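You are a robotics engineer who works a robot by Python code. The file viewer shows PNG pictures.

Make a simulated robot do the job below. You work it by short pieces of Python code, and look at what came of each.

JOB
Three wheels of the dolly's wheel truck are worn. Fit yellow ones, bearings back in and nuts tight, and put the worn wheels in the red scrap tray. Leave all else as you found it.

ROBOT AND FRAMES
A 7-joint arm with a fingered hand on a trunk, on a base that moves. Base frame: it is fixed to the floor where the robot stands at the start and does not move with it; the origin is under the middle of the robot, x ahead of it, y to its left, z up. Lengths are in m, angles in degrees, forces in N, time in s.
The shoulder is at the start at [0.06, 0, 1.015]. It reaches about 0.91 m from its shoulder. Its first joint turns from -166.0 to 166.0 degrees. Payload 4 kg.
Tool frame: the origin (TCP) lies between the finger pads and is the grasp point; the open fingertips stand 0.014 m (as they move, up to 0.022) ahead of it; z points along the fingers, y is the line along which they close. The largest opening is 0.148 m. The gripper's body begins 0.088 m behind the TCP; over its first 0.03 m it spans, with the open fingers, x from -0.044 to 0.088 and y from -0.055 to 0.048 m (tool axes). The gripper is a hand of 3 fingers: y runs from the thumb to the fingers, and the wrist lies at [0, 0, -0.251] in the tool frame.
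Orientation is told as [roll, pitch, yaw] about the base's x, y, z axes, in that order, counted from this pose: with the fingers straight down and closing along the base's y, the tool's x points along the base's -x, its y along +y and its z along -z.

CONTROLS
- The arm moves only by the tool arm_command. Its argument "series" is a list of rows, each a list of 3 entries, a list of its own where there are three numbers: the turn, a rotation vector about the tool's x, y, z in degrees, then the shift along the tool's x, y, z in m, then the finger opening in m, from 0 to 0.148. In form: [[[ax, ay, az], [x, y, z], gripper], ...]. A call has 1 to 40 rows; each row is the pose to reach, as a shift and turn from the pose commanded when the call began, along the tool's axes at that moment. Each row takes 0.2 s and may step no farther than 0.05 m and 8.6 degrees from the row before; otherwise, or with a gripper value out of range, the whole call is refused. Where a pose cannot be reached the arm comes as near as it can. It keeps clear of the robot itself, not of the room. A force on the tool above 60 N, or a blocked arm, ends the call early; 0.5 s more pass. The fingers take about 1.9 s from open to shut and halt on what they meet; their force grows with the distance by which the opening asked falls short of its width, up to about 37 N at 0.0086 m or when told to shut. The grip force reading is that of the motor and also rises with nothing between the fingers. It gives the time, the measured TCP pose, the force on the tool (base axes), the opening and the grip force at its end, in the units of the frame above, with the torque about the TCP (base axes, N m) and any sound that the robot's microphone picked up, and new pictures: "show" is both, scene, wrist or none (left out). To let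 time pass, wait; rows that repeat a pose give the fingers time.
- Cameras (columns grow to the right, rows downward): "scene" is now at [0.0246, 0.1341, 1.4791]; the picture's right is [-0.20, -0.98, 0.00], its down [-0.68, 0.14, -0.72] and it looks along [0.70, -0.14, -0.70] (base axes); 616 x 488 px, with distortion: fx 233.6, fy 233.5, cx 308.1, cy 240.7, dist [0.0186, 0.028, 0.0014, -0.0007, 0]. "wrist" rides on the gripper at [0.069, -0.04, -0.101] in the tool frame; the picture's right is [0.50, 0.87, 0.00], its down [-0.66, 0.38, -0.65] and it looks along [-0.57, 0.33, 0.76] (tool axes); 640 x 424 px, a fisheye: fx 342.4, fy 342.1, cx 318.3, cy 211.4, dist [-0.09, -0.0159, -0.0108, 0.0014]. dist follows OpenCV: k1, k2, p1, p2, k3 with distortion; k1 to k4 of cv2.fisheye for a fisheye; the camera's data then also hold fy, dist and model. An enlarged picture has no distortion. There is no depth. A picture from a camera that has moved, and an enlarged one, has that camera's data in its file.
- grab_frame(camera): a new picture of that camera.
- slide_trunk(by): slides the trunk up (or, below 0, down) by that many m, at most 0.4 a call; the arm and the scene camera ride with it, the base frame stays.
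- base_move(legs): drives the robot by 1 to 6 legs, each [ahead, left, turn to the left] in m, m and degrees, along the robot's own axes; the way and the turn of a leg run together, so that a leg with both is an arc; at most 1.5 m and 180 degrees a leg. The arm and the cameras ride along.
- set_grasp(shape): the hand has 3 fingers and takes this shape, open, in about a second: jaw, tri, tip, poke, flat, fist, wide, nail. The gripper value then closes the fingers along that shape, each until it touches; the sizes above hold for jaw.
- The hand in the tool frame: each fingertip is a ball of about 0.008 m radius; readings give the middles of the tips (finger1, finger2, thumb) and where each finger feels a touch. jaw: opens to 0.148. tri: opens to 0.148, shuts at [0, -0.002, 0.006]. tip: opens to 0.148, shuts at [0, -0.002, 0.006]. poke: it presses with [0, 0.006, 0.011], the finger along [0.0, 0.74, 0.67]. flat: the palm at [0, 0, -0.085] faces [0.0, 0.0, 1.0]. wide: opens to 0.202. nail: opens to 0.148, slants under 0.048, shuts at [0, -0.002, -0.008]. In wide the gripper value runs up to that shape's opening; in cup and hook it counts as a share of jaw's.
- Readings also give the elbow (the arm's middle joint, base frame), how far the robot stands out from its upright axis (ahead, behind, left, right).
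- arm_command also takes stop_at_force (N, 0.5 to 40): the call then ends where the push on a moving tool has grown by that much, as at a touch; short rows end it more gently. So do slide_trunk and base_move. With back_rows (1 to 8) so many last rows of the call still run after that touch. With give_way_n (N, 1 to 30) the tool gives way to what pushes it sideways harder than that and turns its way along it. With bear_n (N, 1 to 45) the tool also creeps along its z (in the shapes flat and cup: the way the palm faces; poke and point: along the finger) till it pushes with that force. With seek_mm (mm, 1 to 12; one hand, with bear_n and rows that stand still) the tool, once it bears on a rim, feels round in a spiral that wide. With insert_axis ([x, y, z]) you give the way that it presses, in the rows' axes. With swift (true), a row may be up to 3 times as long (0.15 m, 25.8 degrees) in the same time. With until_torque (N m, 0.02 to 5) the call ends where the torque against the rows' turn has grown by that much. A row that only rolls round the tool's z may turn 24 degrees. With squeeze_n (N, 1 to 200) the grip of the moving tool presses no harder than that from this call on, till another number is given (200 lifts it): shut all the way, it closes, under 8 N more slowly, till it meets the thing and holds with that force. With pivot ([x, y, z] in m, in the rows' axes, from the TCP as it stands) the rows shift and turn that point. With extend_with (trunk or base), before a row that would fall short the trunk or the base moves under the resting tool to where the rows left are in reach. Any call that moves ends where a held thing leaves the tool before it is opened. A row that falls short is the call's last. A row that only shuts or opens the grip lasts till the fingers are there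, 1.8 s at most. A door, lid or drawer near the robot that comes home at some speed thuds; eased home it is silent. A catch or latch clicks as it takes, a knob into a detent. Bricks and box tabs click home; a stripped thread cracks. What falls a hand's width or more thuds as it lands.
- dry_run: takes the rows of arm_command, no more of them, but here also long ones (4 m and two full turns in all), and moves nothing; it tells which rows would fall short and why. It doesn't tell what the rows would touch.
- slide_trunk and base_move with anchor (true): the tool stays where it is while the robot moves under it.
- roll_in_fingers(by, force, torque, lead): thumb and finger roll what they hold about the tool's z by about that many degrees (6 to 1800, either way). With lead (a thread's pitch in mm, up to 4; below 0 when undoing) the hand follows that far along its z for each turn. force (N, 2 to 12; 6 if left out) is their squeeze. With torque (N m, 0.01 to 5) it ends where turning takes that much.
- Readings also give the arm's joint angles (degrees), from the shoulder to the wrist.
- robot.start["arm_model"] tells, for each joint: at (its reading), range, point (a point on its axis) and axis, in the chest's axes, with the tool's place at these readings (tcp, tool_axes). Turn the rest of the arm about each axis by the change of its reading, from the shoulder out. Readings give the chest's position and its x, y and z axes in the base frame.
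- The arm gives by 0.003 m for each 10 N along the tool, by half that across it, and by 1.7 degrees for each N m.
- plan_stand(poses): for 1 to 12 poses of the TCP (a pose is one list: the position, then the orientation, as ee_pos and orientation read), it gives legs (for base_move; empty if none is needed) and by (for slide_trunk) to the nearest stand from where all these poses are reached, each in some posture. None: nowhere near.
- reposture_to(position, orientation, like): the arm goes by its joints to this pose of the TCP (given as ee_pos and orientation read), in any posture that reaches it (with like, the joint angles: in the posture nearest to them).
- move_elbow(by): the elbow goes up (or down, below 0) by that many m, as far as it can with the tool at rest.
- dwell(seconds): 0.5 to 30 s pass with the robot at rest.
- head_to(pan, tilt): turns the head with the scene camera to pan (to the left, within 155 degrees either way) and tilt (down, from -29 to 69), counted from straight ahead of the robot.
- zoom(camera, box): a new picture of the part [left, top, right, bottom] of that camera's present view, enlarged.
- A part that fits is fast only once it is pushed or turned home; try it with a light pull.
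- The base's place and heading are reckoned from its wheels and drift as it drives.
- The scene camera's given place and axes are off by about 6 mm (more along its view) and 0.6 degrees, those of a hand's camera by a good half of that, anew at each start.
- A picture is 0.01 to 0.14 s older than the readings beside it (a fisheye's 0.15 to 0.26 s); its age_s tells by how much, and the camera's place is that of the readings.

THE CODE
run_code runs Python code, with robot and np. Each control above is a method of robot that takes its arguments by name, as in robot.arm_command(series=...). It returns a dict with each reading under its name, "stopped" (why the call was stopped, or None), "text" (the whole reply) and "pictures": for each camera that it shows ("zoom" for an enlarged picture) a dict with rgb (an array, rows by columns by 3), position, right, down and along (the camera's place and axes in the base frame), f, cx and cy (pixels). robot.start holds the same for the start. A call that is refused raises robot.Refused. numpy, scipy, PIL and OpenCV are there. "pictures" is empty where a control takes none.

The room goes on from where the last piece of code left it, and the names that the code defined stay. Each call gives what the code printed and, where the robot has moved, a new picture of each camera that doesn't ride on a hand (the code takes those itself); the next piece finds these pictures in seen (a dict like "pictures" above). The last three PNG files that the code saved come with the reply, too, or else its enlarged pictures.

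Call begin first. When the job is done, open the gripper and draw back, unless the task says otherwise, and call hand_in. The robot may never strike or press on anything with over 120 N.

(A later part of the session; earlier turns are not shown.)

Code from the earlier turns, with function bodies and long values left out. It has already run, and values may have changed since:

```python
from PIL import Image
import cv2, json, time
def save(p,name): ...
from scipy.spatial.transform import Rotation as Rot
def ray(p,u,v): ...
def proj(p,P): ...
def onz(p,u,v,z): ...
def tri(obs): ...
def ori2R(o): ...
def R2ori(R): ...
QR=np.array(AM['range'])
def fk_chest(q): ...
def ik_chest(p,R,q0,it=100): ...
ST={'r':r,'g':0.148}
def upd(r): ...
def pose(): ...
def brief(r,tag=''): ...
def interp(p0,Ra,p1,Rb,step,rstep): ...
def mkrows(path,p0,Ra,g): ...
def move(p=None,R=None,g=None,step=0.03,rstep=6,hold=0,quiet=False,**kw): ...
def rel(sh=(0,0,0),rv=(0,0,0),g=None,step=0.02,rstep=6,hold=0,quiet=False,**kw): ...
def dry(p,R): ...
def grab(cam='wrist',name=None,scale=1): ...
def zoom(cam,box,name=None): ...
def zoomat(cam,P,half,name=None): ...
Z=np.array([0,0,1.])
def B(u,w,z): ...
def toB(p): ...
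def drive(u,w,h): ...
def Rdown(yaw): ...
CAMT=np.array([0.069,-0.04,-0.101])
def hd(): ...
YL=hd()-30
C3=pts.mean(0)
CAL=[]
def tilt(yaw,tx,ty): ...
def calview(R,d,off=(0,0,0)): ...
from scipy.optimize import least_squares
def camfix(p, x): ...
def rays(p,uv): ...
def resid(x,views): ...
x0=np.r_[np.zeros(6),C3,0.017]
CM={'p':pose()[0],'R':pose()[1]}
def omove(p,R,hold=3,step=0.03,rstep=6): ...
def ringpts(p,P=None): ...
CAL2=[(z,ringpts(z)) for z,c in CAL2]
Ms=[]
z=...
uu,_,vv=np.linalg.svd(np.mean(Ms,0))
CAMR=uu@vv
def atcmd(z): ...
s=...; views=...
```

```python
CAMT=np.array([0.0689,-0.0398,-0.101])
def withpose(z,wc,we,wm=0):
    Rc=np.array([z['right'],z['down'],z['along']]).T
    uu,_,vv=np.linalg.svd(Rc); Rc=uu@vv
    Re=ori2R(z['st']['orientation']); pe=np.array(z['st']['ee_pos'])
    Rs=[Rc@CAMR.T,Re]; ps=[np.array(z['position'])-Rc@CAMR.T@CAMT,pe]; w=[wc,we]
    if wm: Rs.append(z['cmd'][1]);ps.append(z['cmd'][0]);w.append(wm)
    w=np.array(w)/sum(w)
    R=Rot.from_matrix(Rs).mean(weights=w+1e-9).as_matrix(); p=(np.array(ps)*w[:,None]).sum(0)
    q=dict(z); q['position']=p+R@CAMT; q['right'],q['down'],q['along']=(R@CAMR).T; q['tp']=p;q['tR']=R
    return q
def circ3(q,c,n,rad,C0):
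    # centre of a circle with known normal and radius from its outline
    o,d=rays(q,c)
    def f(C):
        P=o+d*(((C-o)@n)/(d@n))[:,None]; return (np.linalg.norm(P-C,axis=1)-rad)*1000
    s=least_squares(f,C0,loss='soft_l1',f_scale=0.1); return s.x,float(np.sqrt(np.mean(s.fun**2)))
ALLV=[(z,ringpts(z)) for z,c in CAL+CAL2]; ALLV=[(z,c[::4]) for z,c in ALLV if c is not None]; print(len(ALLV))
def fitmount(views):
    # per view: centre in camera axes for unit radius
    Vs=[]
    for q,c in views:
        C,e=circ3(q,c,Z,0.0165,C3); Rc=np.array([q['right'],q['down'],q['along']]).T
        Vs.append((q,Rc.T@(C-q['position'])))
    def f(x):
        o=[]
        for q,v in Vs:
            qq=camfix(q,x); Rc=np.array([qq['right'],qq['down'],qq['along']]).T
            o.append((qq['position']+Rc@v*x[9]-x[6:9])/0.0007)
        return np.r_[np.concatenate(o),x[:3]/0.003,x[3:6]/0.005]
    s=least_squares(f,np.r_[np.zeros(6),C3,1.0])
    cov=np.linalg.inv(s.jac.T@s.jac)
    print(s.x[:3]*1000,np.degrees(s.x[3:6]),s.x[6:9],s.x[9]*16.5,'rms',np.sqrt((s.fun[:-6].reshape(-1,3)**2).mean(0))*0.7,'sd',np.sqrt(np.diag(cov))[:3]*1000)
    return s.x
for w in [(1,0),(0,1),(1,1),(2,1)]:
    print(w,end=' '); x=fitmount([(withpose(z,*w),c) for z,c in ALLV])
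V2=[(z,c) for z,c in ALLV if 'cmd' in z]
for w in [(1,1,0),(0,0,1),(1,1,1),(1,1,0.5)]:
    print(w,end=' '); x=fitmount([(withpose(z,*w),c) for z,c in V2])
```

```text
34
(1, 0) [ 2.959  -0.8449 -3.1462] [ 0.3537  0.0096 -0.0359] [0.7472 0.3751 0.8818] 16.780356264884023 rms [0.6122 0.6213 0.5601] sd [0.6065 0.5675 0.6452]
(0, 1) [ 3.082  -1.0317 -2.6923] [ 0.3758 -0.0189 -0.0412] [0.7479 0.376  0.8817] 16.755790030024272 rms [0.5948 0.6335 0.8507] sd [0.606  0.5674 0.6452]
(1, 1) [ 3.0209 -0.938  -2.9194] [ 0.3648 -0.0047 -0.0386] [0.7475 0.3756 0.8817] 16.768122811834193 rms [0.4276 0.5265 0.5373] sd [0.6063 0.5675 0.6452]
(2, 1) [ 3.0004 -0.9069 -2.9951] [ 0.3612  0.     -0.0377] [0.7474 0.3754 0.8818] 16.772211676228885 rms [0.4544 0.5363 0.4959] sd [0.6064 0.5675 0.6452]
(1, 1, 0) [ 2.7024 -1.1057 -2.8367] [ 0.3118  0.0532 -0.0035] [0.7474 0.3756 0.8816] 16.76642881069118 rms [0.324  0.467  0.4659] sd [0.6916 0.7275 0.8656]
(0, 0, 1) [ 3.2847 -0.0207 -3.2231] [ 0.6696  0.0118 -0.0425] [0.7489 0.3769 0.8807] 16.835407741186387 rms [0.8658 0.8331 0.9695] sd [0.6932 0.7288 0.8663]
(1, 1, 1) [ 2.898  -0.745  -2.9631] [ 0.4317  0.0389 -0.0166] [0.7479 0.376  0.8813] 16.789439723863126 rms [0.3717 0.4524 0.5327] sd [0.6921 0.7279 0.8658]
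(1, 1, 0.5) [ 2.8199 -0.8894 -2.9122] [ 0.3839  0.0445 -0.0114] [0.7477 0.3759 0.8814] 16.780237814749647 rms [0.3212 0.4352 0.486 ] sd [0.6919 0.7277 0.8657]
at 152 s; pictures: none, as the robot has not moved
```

```python
XM=fitmount([(withpose(z,1,1),c) for z,c in ALLV]); RRING=0.0165*XM[9]; C3=XM[6:9].copy()
def fix(z): return camfix(withpose(z,1,1),XM)
def fused():
    q=withpose(grab(),1,1); return q['tp'],q['tR']
def grip(g,n=1,quiet=True,**kw):
    ST['g']=g
    r=upd(robot.arm_command(series=[[[0,0,0],[0,0,0],float(g)]]*n,**kw))
    if not quiet: brief(r); print('   tips',r['fingertips'])
    return r
def shape(s):
    r=upd(robot.set_grasp(shape=s)); ST['g']=0.148; return r
r=move(C3+Z*0.1,Rdown(YL),quiet=True)
ims=[]
for sh in ['tri','tip','nail']:
    r=shape(sh); print(sh,r['width'],r['fingertips'])
    for g in [0.09,0.06,0.045,0.03,0.022,0.01]:
        r=grip(g,2); print('  ',g,r['width'],r['fingertips'],r['grasp_force'])
        if g in(0.06,0.022): ims.append(grab()['rgb'])
Image.fromarray(np.vstack([np.hstack(ims[i:i+2]) for i in (0,2,4)])).save('a.png')
print(r['text'])
```

```text
[ 3.0209 -0.938  -2.9194] [ 0.3648 -0.0047 -0.0386] [0.7475 0.3756 0.8817] 16.768122811834193 rms [0.4276 0.5265 0.5373] sd [0.6063 0.5675 0.6452]
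tri 0.1476 [[0.0705, 0.0414, 0.0066], [-0.0712, 0.0403, 0.0057], [0.0001, -0.0822, 0.006]]
   0.09 0.0897 [[0.0447, 0.026, 0.0067], [-0.0452, 0.0265, 0.0068], [-0.0002, -0.0542, 0.0057]] 0.0
   0.06 0.0581 [[0.0317, 0.0179, 0.0059], [-0.0316, 0.0194, 0.0059], [-0.0004, -0.0373, 0.0062]] 0.1
   0.045 0.0455 [[0.0262, 0.0155, 0.0057], [-0.0264, 0.015, 0.0062], [-0.0002, -0.0303, 0.0064]] 0.0
   0.03 0.0287 [[0.0171, 0.0099, 0.004], [-0.0156, 0.0097, 0.0046], [-0.0005, -0.0214, 0.0054]] 0.0
   0.022 0.0192 [[0.0134, 0.0086, 0.0055], [-0.0143, 0.0084, 0.0052], [-0.0001, -0.018, 0.0056]] 0.0
   0.01 0.009 [[0.0098, 0.0065, 0.0066], [-0.0115, 0.0053, 0.0058], [-0.0008, -0.0115, 0.0061]] 0.0
tip 0.1445 [[0.0697, 0.0401, 0.0067], [-0.0694, 0.0398, 0.0078], [0.0001, -0.082, 0.0067]]
   0.09 0.0899 [[0.0459, 0.0256, 0.0061], [-0.046, 0.0259, 0.006], [-0.0004, -0.0529, 0.0057]] 0.1
   0.06 0.0585 [[0.0315, 0.0186, 0.0061], [-0.033, 0.0181, 0.0066], [-0.0002, -0.0387, 0.0055]] 0.2
   0.045 0.0449 [[0.0263, 0.0151, 0.0059], [-0.0254, 0.0153, 0.0041], [-0.0004, -0.0297, 0.0058]] 0.2
   0.03 0.0285 [[0.0184, 0.0113, 0.0062], [-0.0188, 0.0111, 0.0058], [-0.0004, -0.0213, 0.0061]] 0.0
   0.022 0.0206 [[0.0113, 0.0056, 0.0043], [-0.0113, 0.0067, 0.0043], [0.0, -0.0164, 0.0033]] 0.0
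   0.01 0.0101 [[0.0108, 0.0061, 0.006], [-0.0106, 0.0057, 0.006], [-0.0005, -0.0124, 0.0067]] 0.1
nail 0.1382 [[0.0687, 0.0401, 0.0072], [-0.0705, 0.0394, 0.0066], [0.0005, -0.0811, 0.0062]]
   0.09 0.0892 [[0.0453, 0.0272, 0.0058], [-0.0451, 0.0267, 0.0053], [0.0003, -0.0534, 0.0065]] 0.0
   0.06 0.0591 [[0.0318, 0.018, -0.0008], [-0.0316, 0.0193, -0.0007], [0.0001, -0.037, -0.0007]] 0.1
   0.045 0.0464 [[0.0259, 0.0155, -0.0086], [-0.0259, 0.0155, -0.0082], [-0.0001, -0.0303, -0.0088]] 0.1
   0.03 0.0287 [[0.0193, 0.011, -0.009], [-0.0195, 0.0112, -0.0082], [0.0007, -0.0228, -0.008]] 0.0
   0.022 0.0215 [[0.0156, 0.0086, -0.009], [-0.0146, 0.0078, -0.009], [0.0, -0.0187, -0.0084]] 0.0
   0.01 0.0097 [[0.0094, 0.0058, -0.0093], [-0.0095, 0.0046, -0.0089], [-0.0004, -0.0124, -0.0093]] 0.1
time_s: 178.4
ee_pos: [0.7463, 0.3731, 0.9811]
orientation: [-0.2, 0.4, -102.5]
contact_force: [0.5, 0.7, -0.5]
mean force: [-0.16, -0.19, 0.03]
moment: [-0.04, 0.02, -0.02]
width: 0.0097
grasp_force: 0.1
shape: nail
fingertips: [[0.0094, 0.0058, -0.0093], [-0.0095, 0.0046, -0.0089], [-0.0004, -0.0124, -0.0093]]
joint angles: [-38.1, 3.6, -15.4, 114.0, 1.4, 62.9, -37.8]
elbow: [0.5511, 0.6027, 1.3475]
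joints allow a turn about the tool's z of: [210.0, -130.0]
trunk travel left (down, up): [-0.45, 0.14]
robot x, y, heading: [0.4934, 0.6996, -72.4]
stands out: [0.456, 0.327, 0.328, 0.307]
chest position: [0.4916, 0.7011, 1.0143]
chest axes: [[0.3032, -0.9529, 0.0], [0.9529, 0.3032, -0.0001], [0.0001, 0.0, 1.0]]
head pan, tilt: [-5.1, 55.0]
at 178 s; pictures: scene, a.png
```

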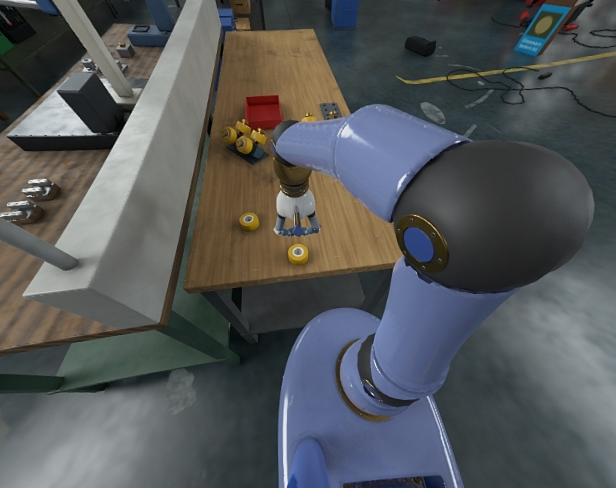

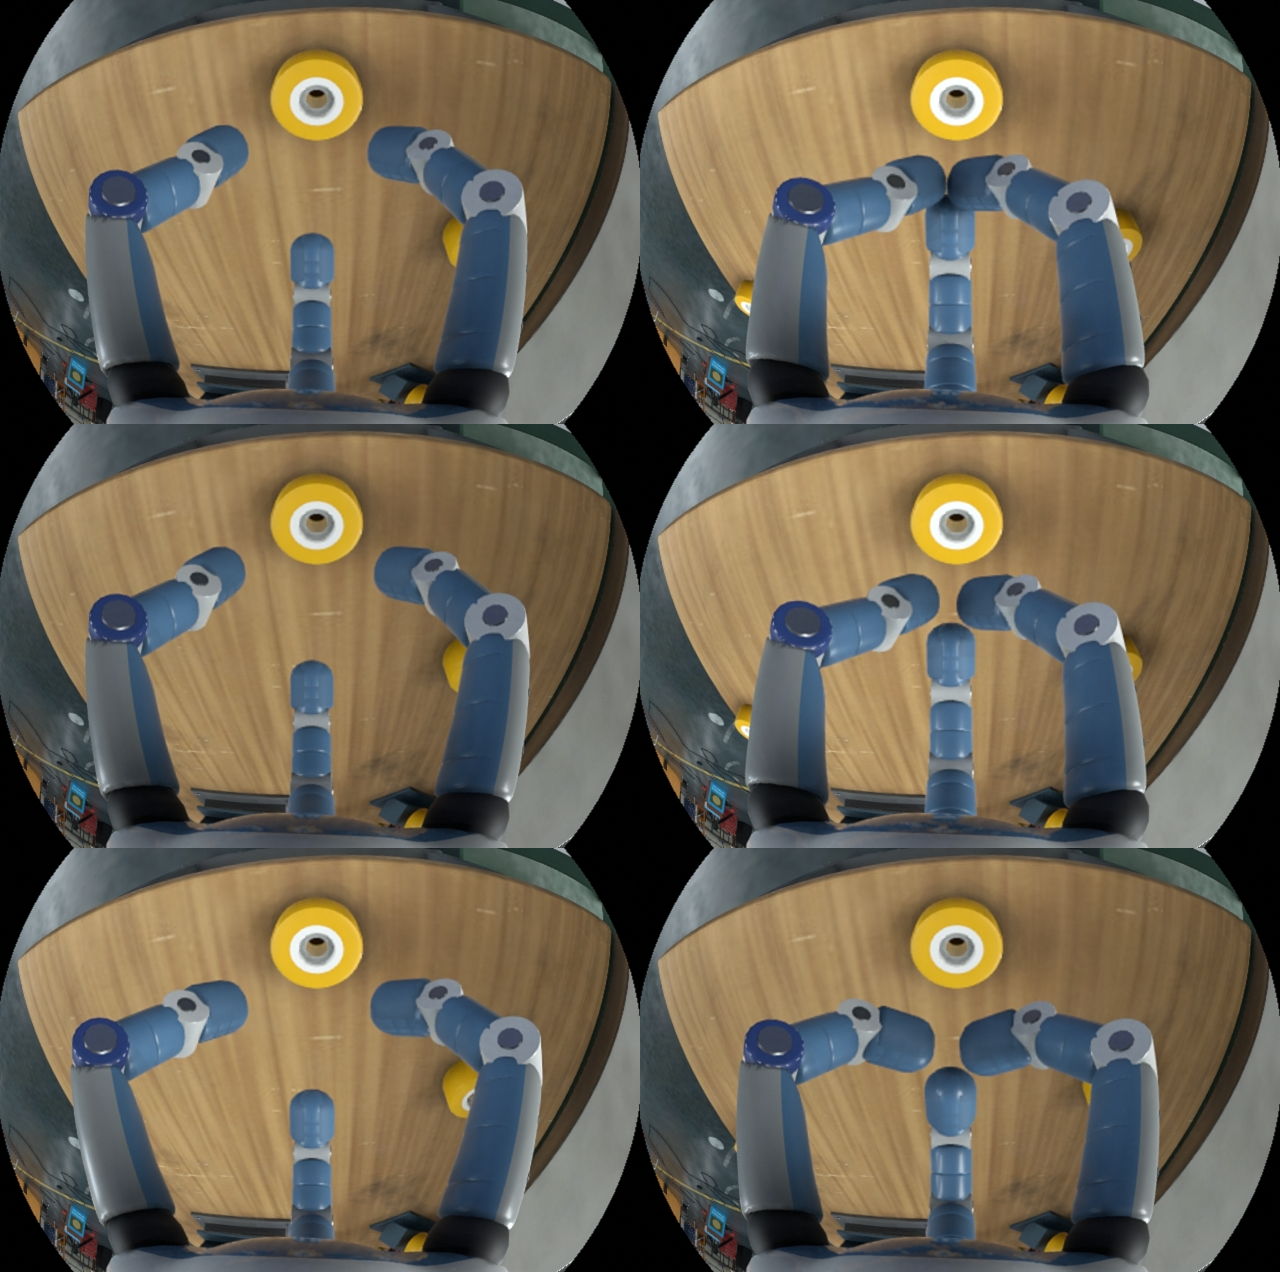

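```python
shape('tri'); grip(0.09,2)
ZB=0.85
r=move([C3[0],C3[1],0.92],Rdown(YL),hold=1,quiet=True)
r=move([C3[0],C3[1],0.872],Rdown(YL),step=0.01,hold=1,stop_at_force=6)
r=grip(0.0,1,quiet=False,squeeze_n=15)
r=grip(0.0,3,quiet=False)
print(r['text'])
Wg=grab('wrist','w.png',1.5)
```

```text
t 184.7 p [0.7462, 0.3783, 0.8715] o [0.0, 0.1, -102.3] F [-0.3, -0.2, -0.9] M [0.02, 0.01, 0.01] w 0.0907 gf 0.1 q [-36.5, 12.9, -13.7, 124.7, 4.5, 42.9, -40.2]  
    ["joints allow a turn about the tool's z of: [270.0, -140.0]"]
 t 186.8 p [0.7461, 0.3784, 0.8715] o [0.0, 0.1, -102.3] F [0.21, -0.03, 0.02] M [-0.02, -0.04, 0.03] w 0.0529 gf 15.5 q [-36.5, 12.9, -13.7, 124.7, 4.5, 42.9, -40.2]  
    ['touch: [[0.025, 0.0158, 0.0062], [-0.0271, 0.0159, 0.006], [0.0008, -0.0271, 0.0068]]', "joints allow a turn about the tool's z of: [270.0, -140.0]"]
   tips [[0.0307, 0.0186, 0.0053], [-0.0309, 0.0183, 0.0059], [-0.0007, -0.032, 0.0061]]
 t 187.5 p [0.7461, 0.3783, 0.8715] o [0.0, 0.1, -102.3] F [-0.05, 0.36, -0.41] M [-0.01, 0.02, -0.02] w 0.0529 gf 15.4 q [-36.5, 12.9, -13.7, 124.7, 4.5, 42.9, -40.2]  
    ['touch: [[0.0264, 0.0157, 0.0058], [-0.0271, 0.0161, 0.006], [-0.0005, -0.0263, 0.0057]]', "joints allow a turn about the tool's z of: [270.0, -140.0]"]
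   tips [[0.0307, 0.0186, 0.0053], [-0.0309, 0.0183, 0.0059], [-0.0007, -0.032, 0.0061]]
time_s: 187.5
ee_pos: [0.7461, 0.3783, 0.8715]
orientation: [0.0, 0.1, -102.3]
contact_force: [0.2, 0.6, 0.4]
mean force: [-0.05, 0.36, -0.41]
moment: [-0.01, 0.02, -0.02]
width: 0.0529
grasp_force: 15.4
shape: tri
fingertips: [[0.0307, 0.0186, 0.0053], [-0.0309, 0.0183, 0.0059], [-0.0007, -0.032, 0.0061]]
touch: [[0.0264, 0.0157, 0.0058], [-0.0271, 0.0161, 0.006], [-0.0005, -0.0263, 0.0057]]
joint angles: [-36.5, 12.9, -13.7, 124.7, 4.5, 42.9, -40.2]
elbow: [0.5931, 0.574, 1.3355]
joints allow a turn about the tool's z of: [270.0, -140.0]
trunk travel left (down, up): [-0.45, 0.14]
robot x, y, heading: [0.4934, 0.6996, -72.4]
stands out: [0.456, 0.327, 0.328, 0.307]
chest position: [0.4916, 0.7011, 1.0143]
chest axes: [[0.3032, -0.9529, -0.0001], [0.9529, 0.3032, -0.0001], [0.0001, 0.0, 1.0]]
head pan, tilt: [-5.1, 55.0]
at 188 s; pictures: scene, w.png
```

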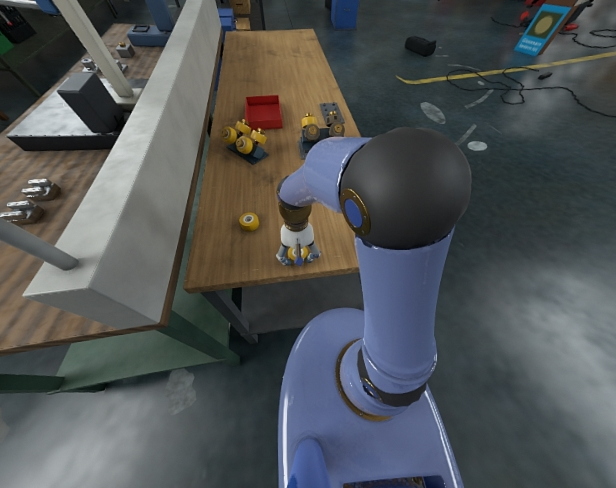

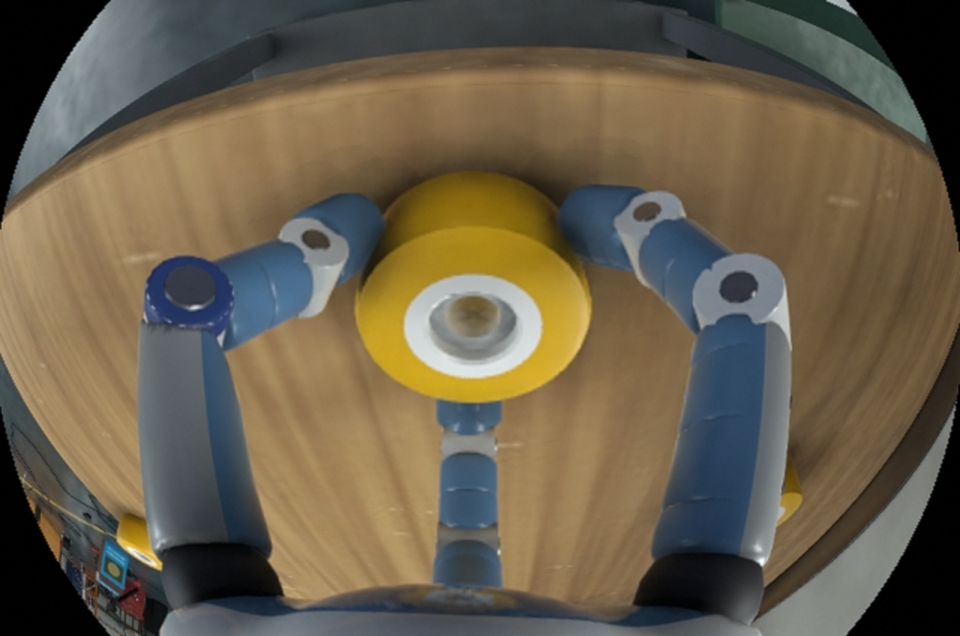

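```python
r=rel((0,0,-0.06),step=0.015)
print(dry(B(0.65,-0.18,0.875),Rdown(YL)))
r=move(B(0.65,-0.18,0.93),Rdown(YL),hold=1)
Wg=grab('wrist','w.png',1.5)
```

```text
t 188.7 p [0.7451, 0.3764, 0.9342] o [0.0, 0.0, -102.3] F [0.3, 0.2, -0.8] M [0.0, 0.01, 0.02] w 0.0529 gf 15.4 q [-36.8, 6.3, -13.7, 119.9, 1.9, 54.0, -37.9]  
    ['touch: [[0.0264, 0.0157, 0.0063], [-0.0268, 0.0163, 0.0061], [0.0, -0.0273, 0.0067]]', "joints allow a turn about the tool's z of: [210.0, -130.0]"]
every row is in reach
fingertips at the last pose, as now bent (base frame): [[0.695, 0.105, 0.868], [0.681, 0.044, 0.868], [0.639, 0.085, 0.868]]
 t 191.5 p [0.671, 0.0783, 0.9291] o [-0.1, 0.2, -102.3] F [0.0, -0.2, -0.7] M [0.01, -0.01, -0.01] w 0.0528 gf 14.7 q [-7.0, 46.3, -17.8, 59.1, 13.2, 76.5, -68.7]  
    ['touch: [[0.0261, 0.0163, 0.0065], [-0.0272, 0.0165, 0.0059], [0.0002, -0.0272, 0.0058]]', "joints allow a turn about the tool's z of: [260.0, -120.0]"]
at 191 s; pictures: scene, w.png
```

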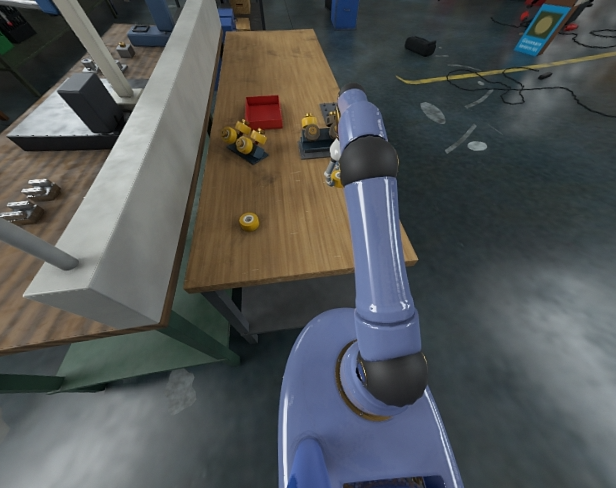

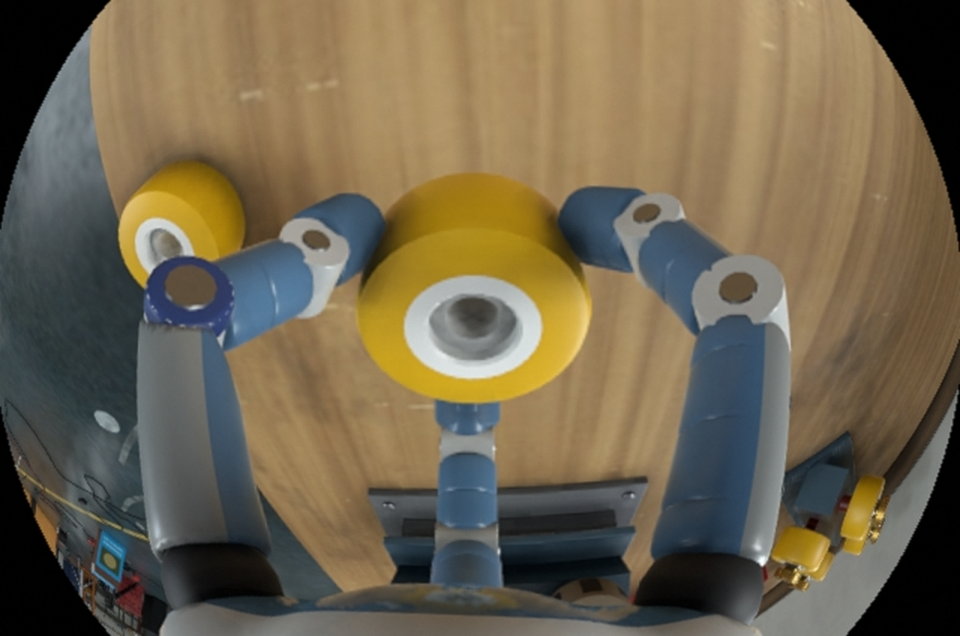

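```python
print(toB(onz(fix(Wg),108,162,0.882)))
r=rel((0,0,0.047),step=0.015,quiet=True)
r=rel((0,0,0.016),step=0.002,stop_at_force=3)
r=grip(0.09,2,quiet=False)
r=rel((0,0,-0.08),step=0.02,quiet=True)
def findring(P,n=Z,half=75,name=None):
    z=zoomat('wrist',P,half,name); c=ringpts(z); q=fix(z)
    C,e=circ3(q,c[::3],n,RRING,np.array(P,float)); return C,e,q
C,e,q=findring(B(0.65,-0.18,0.882)); print(toB(C),e); ST1=C
r=move(B(0.965,-0.075,0.97),Rdown(YL),hold=1)
W=grab('wrist','w.png',1.5)
C,e,q=findring(B(0.97,-0.08,0.882),name='z1.png'); print(toB(C),e)
```

```text
[ 0.524  -0.1751  0.882 ]
 t 194.8 p [0.6699, 0.078, 0.8718] o [0.0, 0.1, -102.3] F [-0.8, -0.4, 0.2] M [-0.05, -0.02, 0.02] w 0.0529 gf 15.7 q [-6.9, 49.0, -16.6, 64.5, 13.5, 68.2, -69.3] STOP stopped in row 7: the force on the tool changed by as much as was asked; the commanded pose now lies on the row's line, as far along as the tool got
    ['touch: [[0.0263, 0.0166, 0.0062], [-0.0263, 0.0161, 0.0063], [-0.0002, -0.0274, 0.006]]', "joints allow a turn about the tool's z of: [260.0, -120.0]", "stopped in row 7: the force on the tool changed by as much as was asked; the commanded pose now lies on the row's line, as far along as the tool got"]
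 t 196.3 p [0.6699, 0.0781, 0.8718] o [0.0, 0.1, -102.3] F [-0.13, 0.1, -0.03] M [0.0, -0.01, 0.03] w 0.0895 gf 0.0 q [-6.9, 49.0, -16.6, 64.5, 13.5, 68.3, -69.2]  
    ["joints allow a turn about the tool's z of: [260.0, -120.0]"]
   tips [[0.0458, 0.0257, 0.0066], [-0.0448, 0.0264, 0.0063], [0.0, -0.0525, 0.0058]]
[ 0.6526 -0.1813  0.8878] 0.0423520326509378
 t 200.2 p [0.9211, 0.2906, 0.9676] o [-0.1, -0.2, -102.4] F [-0.9, 0.0, -0.3] M [0.02, -0.01, 0.0] w 0.0896 gf 0.1 q [-40.0, 34.8, -13.5, 71.4, 7.7, 74.6, -33.1]  
    ["joints allow a turn about the tool's z of: [230.0, -150.0]"]
[ 0.9776 -0.0872  0.8804] 0.04622703164394076
at 200 s; pictures: scene, w.png, z1.png
```

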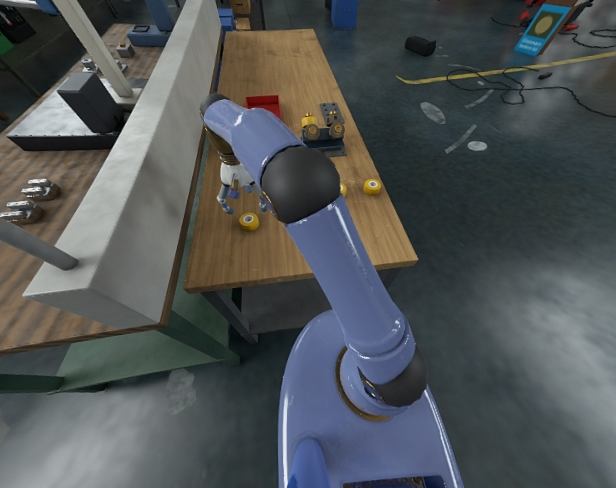

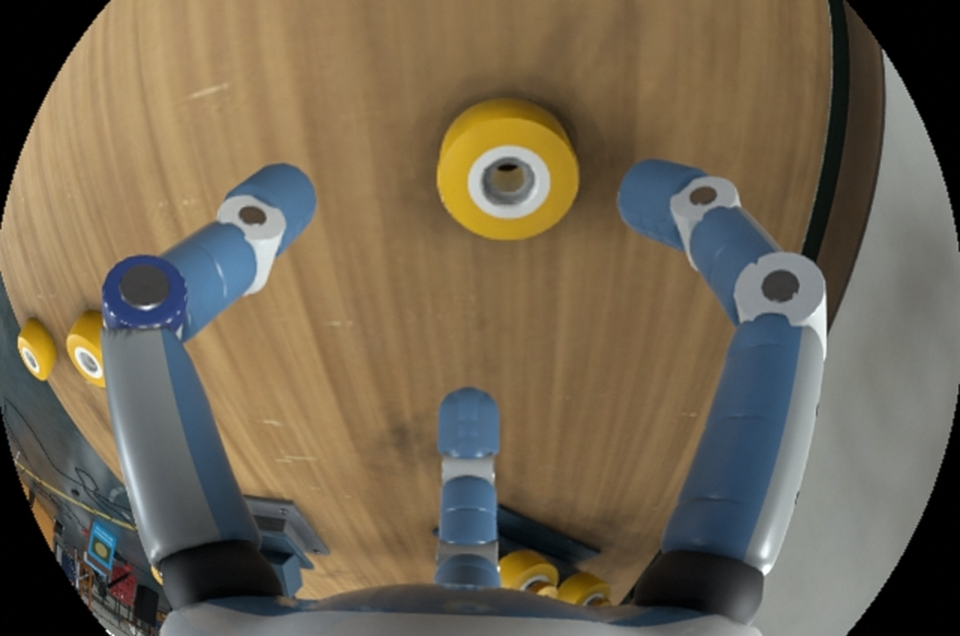

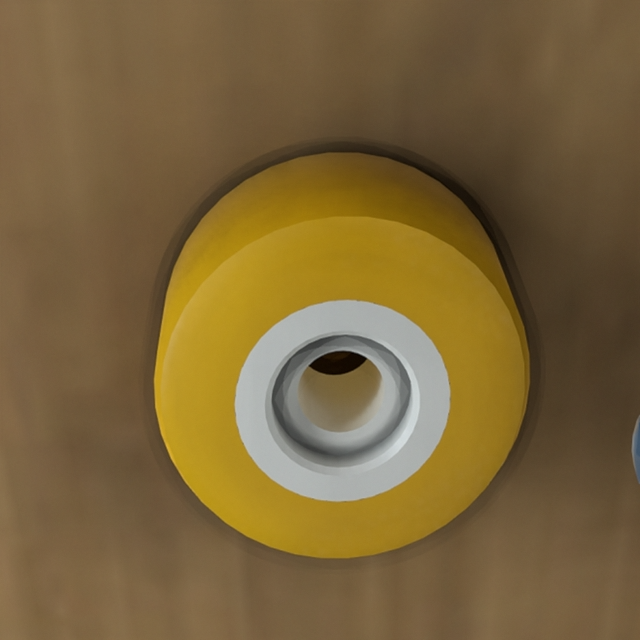

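```python
def goto(p,R,tol=0.0006,it=3,step=0.03,rstep=6,**kw):
    p=np.array(p,float)
    r=move(p,R,hold=2,quiet=True,step=step,rstep=rstep,**kw)
    if r['stopped']: return r
    for k in range(it):
        pp,RR=fused(); e=p-pp; er=Rot.from_matrix(RR.T@R).as_rotvec(degrees=True)
        if np.linalg.norm(e)<tol and np.linalg.norm(er)<0.3: break
        assert np.linalg.norm(e)<0.008,(e,r['text'])
        r=rel(RR.T@e*0.8,er*0.7,hold=2,quiet=True)
    pp,RR=fused(); print('goto err',(pp-p)*1000,Rot.from_matrix(RR@R.T).as_rotvec(degrees=True),'q',r['joint angles'])
    return r
goto([C[0],C[1],0.92],Rdown(YL))
C,e,q=findring(C); print(toB(C),e)
goto([C[0],C[1],0.90],Rdown(YL))
r=rel((0,0,0.028),step=0.01,hold=1,stop_at_force=6)
r=grip(0.0,3,quiet=False,squeeze_n=15)
r=rel((0,0,-0.06),step=0.015,quiet=True)
r=move(B(0.775,-0.19,0.93),Rdown(YL),hold=2)
Wg=grab('wrist','w.png',1.5)
```

```text
goto err [-0.8227 -0.437   0.0884] [ 0.1872 -0.1199 -0.0281] q [-39.7, 39.9, -12.2, 71.2, 8.5, 69.7, -32.6]
[ 0.9771 -0.0858  0.8812] 0.037921528797791704
goto err [ 0.0907  0.4789 -1.1419] [ 0.2256 -0.0624 -0.0664] q [-41.3, 40.9, -14.4, 73.6, 10.4, 66.8, -33.7]
 t 207.8 p [0.9386, 0.2906, 0.872] o [0.0, 0.3, -102.5] F [0.1, 0.0, -0.4] M [-0.02, 0.0, -0.02] w 0.0896 gf 0.2 q [-41.1, 42.7, -13.8, 75.6, 10.7, 63.0, -33.9]  
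    ["joints allow a turn about the tool's z of: [230.0, -170.0]"]
 t 209.7 p [0.9386, 0.2906, 0.8717] o [0.0, 0.3, -102.5] F [-0.09, -0.12, 0.01] M [0.02, 0.02, 0.0] w 0.0538 gf 15.5 q [-41.1, 42.7, -13.8, 75.6, 10.7, 63.0, -33.9]  
    ['touch: [[0.0263, 0.0158, 0.0059], [-0.0262, 0.0161, 0.0061], [0.0001, -0.0277, 0.0057]]', "joints allow a turn about the tool's z of: [230.0, -170.0]"]
   tips [[0.0304, 0.018, 0.006], [-0.0309, 0.0189, 0.0053], [-0.0001, -0.0326, 0.0054]]
 t 213.1 p [0.7872, 0.1165, 0.9297] o [-0.2, -0.3, -102.4] F [0.34, -0.47, -0.46] M [0.0, -0.03, 0.03] w 0.0534 gf 14.8 q [-16.7, 47.5, -13.6, 55.9, 9.9, 77.4, -54.7]  
    ['touch: [[0.0262, 0.0148, 0.006], [-0.0256, 0.0172, 0.0059], [0.0001, -0.028, 0.0061]]', "joints allow a turn about the tool's z of: [240.0, -130.0]"]
at 213 s; pictures: scene, w.png
```

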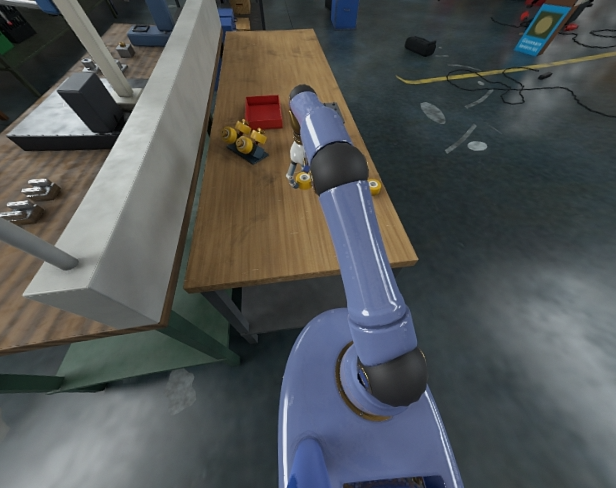

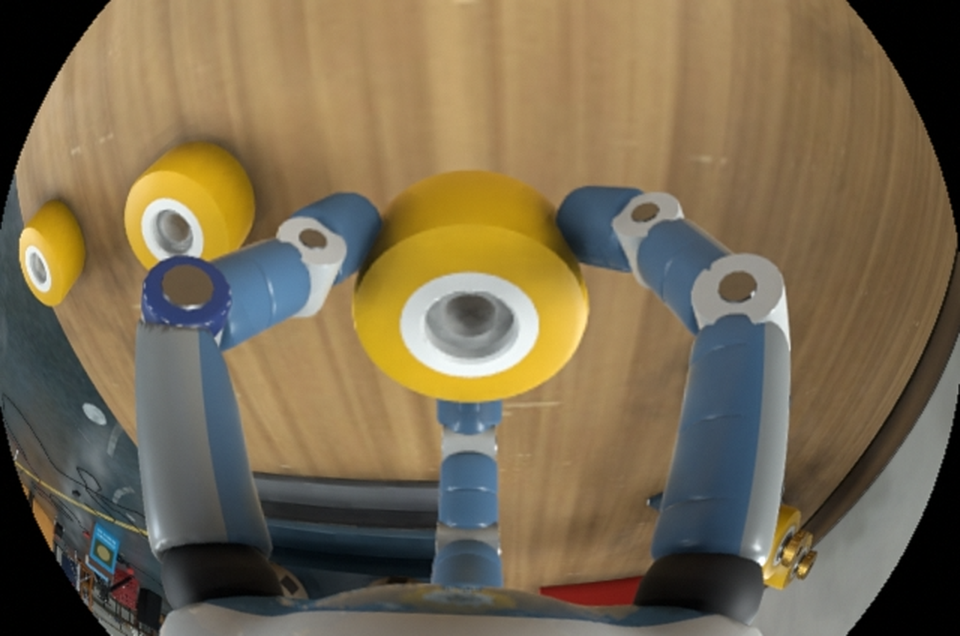

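```python
def heldring(name=None):
    p,R=pose(); C,e,q=findring(p-R[:,2]*0.011,n=R[:,2],half=90,name=name)
    return q['tR'].T@(C-q['tp']),e
print(heldring('z1.png'))
r=rel((0,0,0.048),step=0.015,quiet=True)
r=rel((0,0,0.016),step=0.002,stop_at_force=3,quiet=True)
r=grip(0.09,2)
r=rel((0,0,-0.08),step=0.02,hold=2,quiet=True)
C,e,q=findring(B(0.775,-0.19,0.882)); print(toB(C),e)
r=move(B(0.70,-0.0,1.15),Rdown(YL))
r=move(B(0.55,0.1,1.17),Rdown(YL))
```

```text
(array([-0.    ,  0.0013, -0.0101]), 0.05030259856635415)
 t 216.2 p [0.7878, 0.1157, 0.8716] o [-0.3, -0.3, -102.4] F [-0.2, -0.2, 2.0] M [0.03, 0.01, 0.02] w 0.0527 gf 15.8 q [-17.9, 50.6, -15.1, 61.2, 12.1, 69.5, -56.1] STOP stopped in row 8: the force on the tool changed by as much as was asked; the commanded pose now lies on the row's line, as far along as the tool got
    ['touch: [[0.0253, 0.0161, 0.0063], [-0.0269, 0.0173, 0.0061], [0.0001, -0.0279, 0.0063]]', "joints allow a turn about the tool's z of: [250.0, -130.0]", "stopped in row 8: the force on the tool changed by as much as was asked; the commanded pose now lies on the row's line, as far along as the tool got"]
[ 0.7746 -0.1911  0.8812] 0.042360677848552415
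 t 221.7 p [0.6473, 0.2637, 1.1514] o [0.1, 0.0, -102.3] F [-0.2, 0.4, -0.1] M [0.0, -0.01, 0.01] w 0.0905 gf 0.0 q [-17.1, 8.2, -17.3, 77.8, 2.5, 94.2, -59.8]  
    ["joints allow a turn about the tool's z of: [240.0, -110.0]"]
 t 223.3 p [0.4752, 0.3006, 1.1695] o [0.2, 0.1, -102.3] F [0.5, -0.4, 0.1] M [0.01, 0.0, -0.04] w 0.0905 gf 0.0 q [-4.6, -1.6, -27.3, 85.7, -0.6, 95.8, -82.8]  
    ["joints allow a turn about the tool's z of: [250.0, -90.0]"]
at 223 s; pictures: scene, z1.png
```

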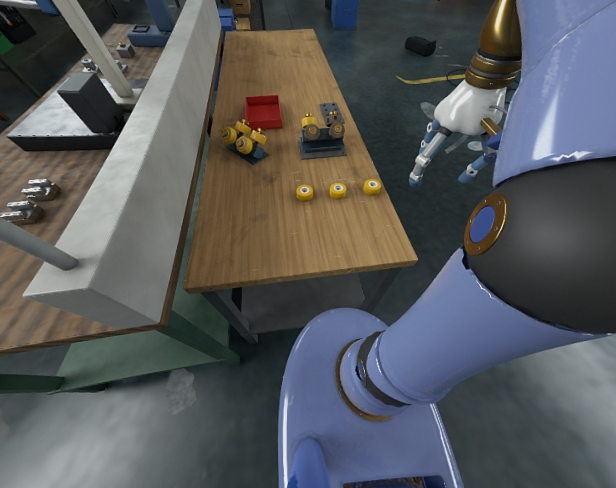

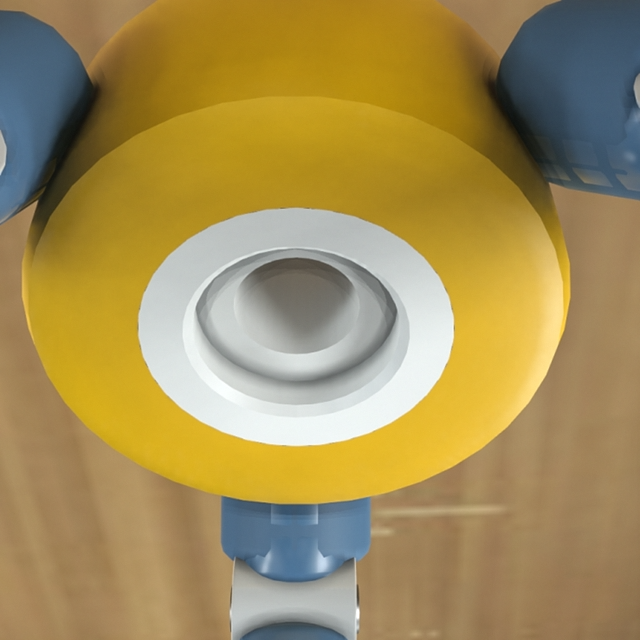

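```python
r=drive(0.72,0.63,hd())
r=drive(0.03,0.63,hd())
r=upd(robot.base_move(legs=[[0,0,float(22.1+1.5-hd())]])); print(r['robot x, y, heading'],r['stopped'])
r=drive(0.02,-0.42,hd())
r=upd(robot.head_to(pan=-10,tilt=50)); brief(r)
S4=r['pictures']['scene']
```

```text
[0.429, 0.854, -72.1] [0.7188 0.6299 0.    ] None
[-0.2168, 0.6025, -72.7] [0.0258 0.6398 0.    ] None
[-0.221, 0.6013, 25.7] None
[0.191, -0.4121, 25.6] [ 0.0219 -0.4537  0.    ] None
 t 241.6 p [0.5911, -0.3736, 1.1706] o [0.0, 0.1, -4.2] F [0.1, -0.1, 0.7] M [0.01, 0.03, -0.02] w 0.0905 gf 0.0 q [-4.5, -1.5, -27.3, 85.6, -0.7, 95.9, -82.8]
at 242 s; pictures: scene
```

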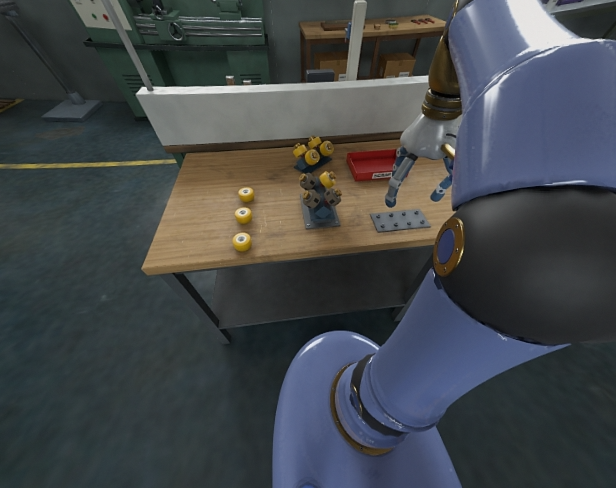

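```python
e1=onz(S4,142,268,.85); e2=onz(S4,430,241,.85); print(toB(e1),toB(e2))
d=e1-e2; TH=np.arctan2(-d[0],d[1]); print(np.degrees(TH))
U=np.array([np.cos(TH),np.sin(TH),0]); Wd=np.array([-np.sin(TH),np.cos(TH),0])
for n,(u,v,z) in dict(e1=(142,268,.85),w1=(242,238,.88),w3=(243,212,.88),w2=(246,191,.88),tb1=(305,227,.855),tb2=(341,224,.855),p1=(378,231,.855),p2=(431,226,.855),p3=(371,213,.855),tray=(355,172,.885)).items(): print(n,toB(onz(S4,u,v,z)))
print(toB(list(ST['r']['robot x, y, heading'][:2])+[0]))
```

```text
[0.4975 0.1507 0.85  ] [ 0.503  -0.7926  0.85  ]
22.432329201461986
e1 [0.4984 0.1478 0.85  ]
w1 [ 0.5603 -0.1581  0.88  ]
w3 [ 0.6879 -0.1536  0.88  ]
w2 [ 0.811 -0.158  0.88 ]
tb1 [ 0.6096 -0.374   0.855 ]
tb2 [ 0.6094 -0.5067  0.855 ]
p1 [ 0.56   -0.6303  0.855 ]
p2 [ 0.5617 -0.8269  0.855 ]
p3 [ 0.6535 -0.6325  0.855 ]
tray [ 0.8828 -0.6224  0.885 ]
[ 0.0193 -0.4536  0.    ]
at 242 s; pictures: none, as the robot has not moved
```

```python
def Raxis(a,camdir):
    # tool z = -a ; the camera's side (tool azimuth -30 deg) points along camdir
    z=-np.array(a,float)/np.linalg.norm(a); c=np.array(camdir,float); c=c-z*(c@z); c/=np.linalg.norm(c); d=np.cross(z,c)
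    x=np.cos(np.radians(30))*c+np.sin(np.radians(30))*d; y=np.cross(z,x)
    return np.array([x,y,z]).T
print(R2ori(Raxis(Z,-U)))
def bestik(pc,Rc,n=12,seed=0):
    rng=np.random.default_rng(seed); out=[]
    for k in range(n):
        q0=np.array([rng.uniform(-70,70),rng.uniform(0,50),rng.uniform(-60,60),rng.uniform(50,110),rng.uniform(-60,60),rng.uniform(40,90),rng.uniform(-120,120)])
        q,e=ik_chest(pc,Rc,q0,40)
        if e<1e-3:
            m=np.minimum(q-QR[:,0],QR[:,1]-q); out.append((m.min(),q))
    return max(out,key=lambda t:t[0]) if out else (None,None)
ex,ey,ez=np.eye(3)
aL=(ey+ez)/2**.5; aR=(-ey+ez)/2**.5
def camd(a,phi):
    up=np.cross(a,ex); up=up*np.sign(up[2]); return -ex*np.cos(np.radians(phi))+up*np.sin(np.radians(phi))
for su,sw,tz in [(0.19,-0.44,0.0),(0.19,-0.44,0.1),(0.14,-0.44,0.05)]:
    ch=np.array([su,sw,1.0147+tz]); print(su,sw,tz)
    for n,p,R in [('NL',[0.66,-0.38,0.98],Raxis(aL,camd(aL,60))),('NLup',np.array([0.66,-0.38,0.98])+aL*0.08,Raxis(aL,camd(aL,60))),('FL',[0.757,-0.38,0.98],Raxis(aL,camd(aL,0))),('FLup',np.array([0.757,-0.38,0.98])+aL*0.08,Raxis(aL,camd(aL,0))),('NR',[0.66,-0.50,0.98],Raxis(aR,camd(aR,60))),('peg',[0.585,-0.7,0.88],Raxis(ez,-ex)),('w2',[0.811,-0.158,0.872],Raxis(ez,-ex)),('w2up',[0.811,-0.158,0.95],Raxis(ez,-ex))]:
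        m,q=bestik(np.array(p)-ch,R,6); print('  ',n,m if m is None else round(m),None if q is None else q.round())
```

```text
[np.float64(0.0), np.float64(0.0), np.float64(-7.567670798538009)]
0.19 -0.44 0.0
   NL 22 [ -8.  29.  30.  96. -48.  93. -69.]
   NLup 10 [-14.  31.  32.  83. -46. 105. -71.]
   FL 29 [-36.  42. -18.  72. -30.  86. -33.]
   FLup 15 [-38.  45. -16.  55. -30. 100. -36.]
   NR 38 [ 62.  33.  44.  96.  20.  77. -27.]
   peg 37 [ 69.  26.  39. 110. -21.  51. -80.]
   w2 38 [-33.  59. -16.  45.  14.  77. -39.]
   w2up 24 [-31.  58. -16.  32.  13.  91. -37.]
0.19 -0.44 0.1
   NL 32 [-11.  38.  25. 101. -51.  83. -59.]
   NLup 21 [-16.  37.  28.  91. -47.  94. -62.]
   FL 39 [-35.  49. -16.  77. -30.  76. -25.]
   FLup 26 [-37.  49. -13.  66. -30.  89. -27.]
   NR 46 [ 58.  42.  38. 101.  18.  65. -34.]
   peg 34 [ 68.  39.  38. 113. -36.  40. -68.]
   w2 49 [-33.  65. -16.  51.  16.  66. -40.]
   w2up 41 [-33.  60. -16.  47.  14.  74. -39.]
0.14 -0.44 0.05
   NL 25 [-10.  39.  26.  88. -52.  90. -69.]
   NLup 13 [-15.  40.  29.  76. -50. 102. -72.]
   FL 29 [-32.  54. -19.  58. -27.  86. -36.]
   FLup 13 [-34.  59. -18.  39. -27. 102. -40.]
   NR 42 [ 56.  45.  45.  88.  13.  73. -23.]
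   peg 44 [ 63.  38.  39. 103. -30.  50. -70.]
   w2 None None
   w2up None None
at 242 s; pictures: none, as the robot has not moved
```

```python
r=upd(robot.slide_trunk(by=0.1))
r=drive(0.19,-0.435,hd())
r=upd(robot.head_to(pan=-15,tilt=55)); brief(r)
S5=r['pictures']['scene']
print(r['stands out'])
```

```text
[0.3376, -0.3346, 25.8] [ 0.1844 -0.4381  0.    ] None
 t 246.4 p [0.7351, -0.2946, 1.2705] o [0.0, 0.1, -4.3] F [0.5, -0.8, 0.4] M [-0.01, 0.02, -0.04] w 0.0905 gf 0.1 q [-4.5, -1.5, -27.3, 85.5, -0.7, 95.9, -82.8]  
[0.457, 0.306, 0.324, 0.328]
at 246 s; pictures: scene
```

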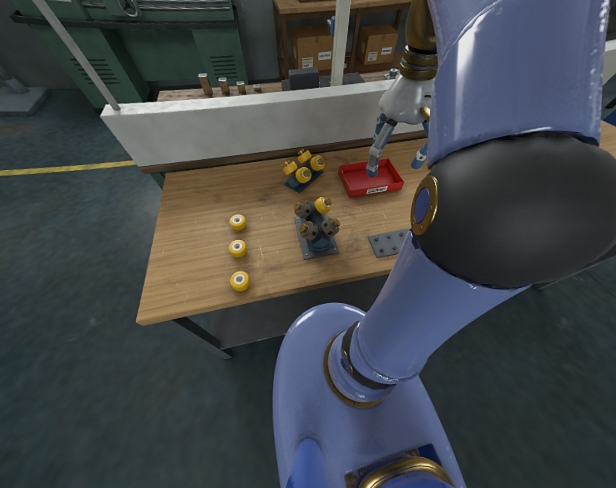

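```python
shape('tip')
TC=B(0.705,-0.44,0.96)
SV=[]
r=move(B(0.62,-0.44,1.08),Raxis(Z,-U),hold=3); SV.append(fix(zoomat('wrist',TC,170,'z1.png')))
r=move(B(0.70,-0.38,1.06),Raxis(Z,Wd),hold=3); SV.append(fix(zoomat('wrist',TC,170,'z2.png')))
r=move(B(0.70,-0.44,1.08),Raxis(Z,-U),quiet=True)
r=move(B(0.70,-0.50,1.06),Raxis(Z,-Wd),hold=3); SV.append(fix(zoomat('wrist',TC,170,'z3.png')))
```

```text
t 249.6 p [0.7392, -0.1681, 1.0792] o [-0.1, 0.1, -7.3] F [0.15, 0.45, -0.42] M [0.04, 0.01, -0.01] w 0.1477 gf 0.0 q [-12.3, 6.6, -17.5, 110.9, 2.0, 62.9, -62.9]  
    ["joints allow a turn about the tool's z of: [240.0, -110.0]"]
 t 253.5 p [0.7948, -0.0871, 1.0598] o [0.4, 0.1, -97.9] F [0.09, 0.37, 0.34] M [-0.01, 0.02, 0.0] w 0.1477 gf 0.0 q [-23.9, 22.5, -27.2, 94.8, 11.0, 65.1, 27.5]  
    ["joints allow a turn about the tool's z of: [180.0, -210.0]"]
 t 260.7 p [0.8353, -0.1948, 1.0588] o [0.2, -0.1, 82.3] F [-0.07, 0.28, -0.23] M [-0.04, 0.02, 0.02] w 0.1477 gf 0.1 q [11.8, 20.9, 0.0, 94.7, 0.2, 64.4, -158.3]  
    ["joints allow a turn about the tool's z of: [360.0, -20.0]"]
at 261 s; pictures: scene, z1.png, z2.png, z3.png
```

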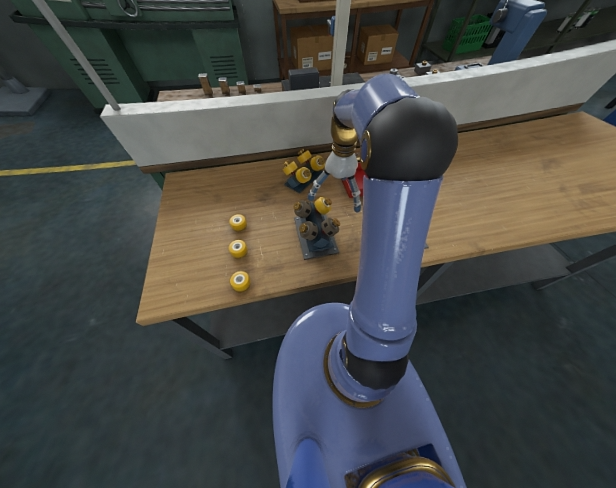

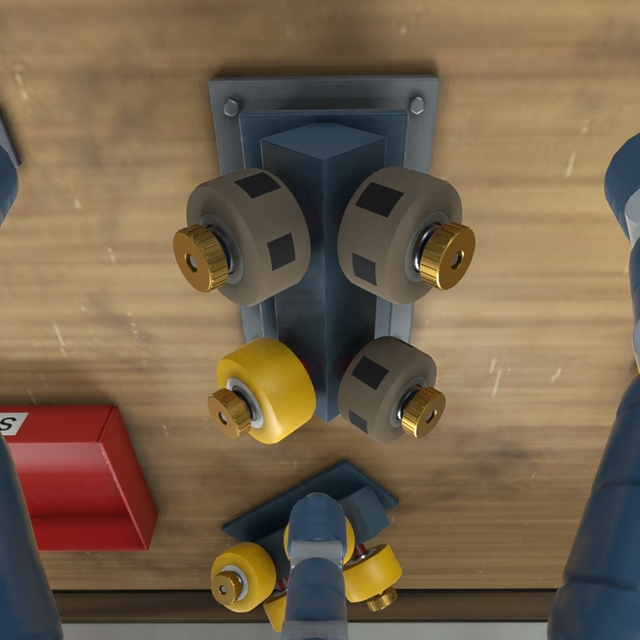

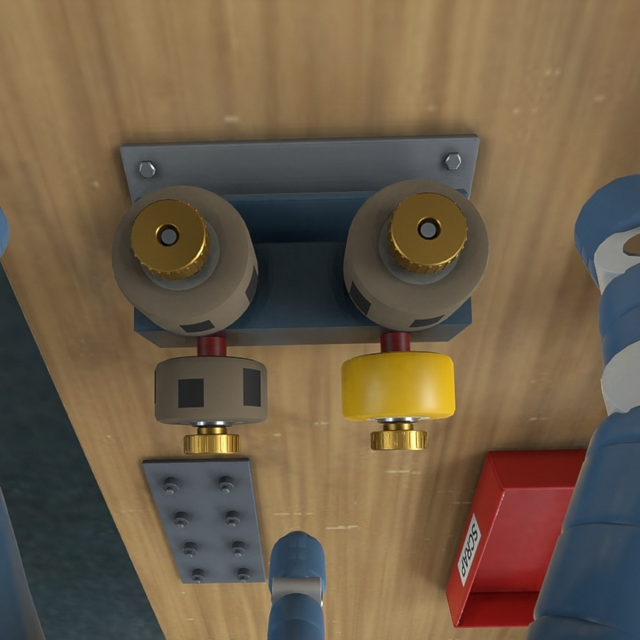

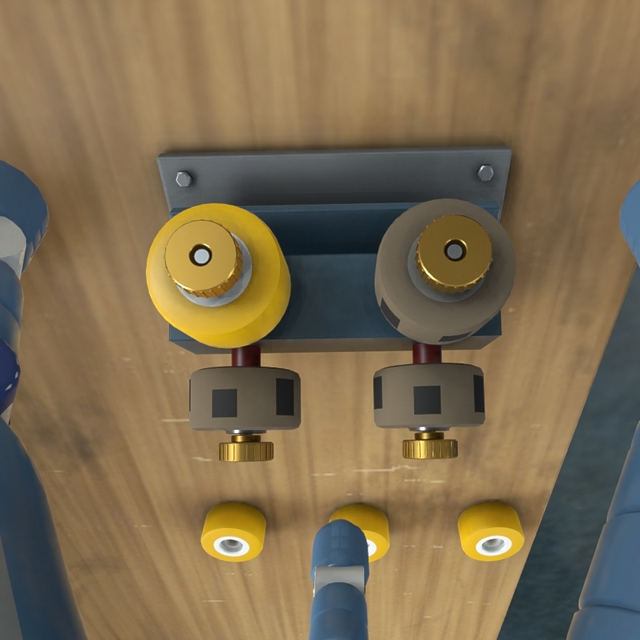

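```python
a,b,c=SV
N={}
N['NL'],e=tri([(a,457,259),(b,166,234),(c,430,458)]); print(toB(N['NL']),e)
N['FL'],e=tri([(a,430,416),(b,429,228),(c,246,460)]); print(toB(N['FL']),e)
N['NR'],e=tri([(a,191,262),(b,211,452),(c,455,249)]); print(toB(N['NR']),e)
N['FR'],e=tri([(a,222,417),(b,398,448),(c,200,254)]); print(toB(N['FR']),e)
for n,o in dict(ridgeN=[(a,323,161),(b,134,330),(c,503,334)],ridgeF=[(a,327,422),(b,472,322),(c,168,340)],boltNL=[(a,417,105),(b,147,169)],boltNR=[(a,231,106),(c,485,172)],cNL=[(a,438,78),(b,121,147)],cNR=[(a,208,80),(c,511,150)]).items():
    X,e=tri(o); print(n,toB(X),e)
print(toB(onz(b,478,137,.856)),toB(onz(b,121,147,.856)),toB(onz(c,158,156,.856)),toB(onz(c,511,150,.856)))
```

```text
[ 0.651  -0.3765  0.9734] [0.0002, 0.0005, 0.0005]
[ 0.7506 -0.375   0.9733] [0.0003, 0.0005, 0.0006]
[ 0.6532 -0.4951  0.9728] [0.0003, 0.0003, 0.0004]
[ 0.7528 -0.4934  0.9726] [0.0003, 0.0003, 0.0004]
ridgeN [ 0.6177 -0.4366  0.9448] [0.0006, 0.0009, 0.0013]
ridgeF [ 0.7868 -0.4334  0.9442] [0.0002, 0.0004, 0.0003]
boltNL [ 0.6162 -0.3839  0.8598] [0.0002, 0.0002]
boltNR [ 0.6171 -0.4891  0.8599] [0.0, 0.0]
cNL [ 0.6032 -0.3733  0.8563] [0.0003, 0.0003]
cNR [ 0.6043 -0.5004  0.8586] [0.0001, 0.0001]
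[ 0.7998 -0.37    0.856 ] [ 0.6033 -0.3736  0.856 ] [ 0.8007 -0.4972  0.856 ] [ 0.6036 -0.4996  0.856 ]
at 261 s; pictures: none, as the robot has not moved
```

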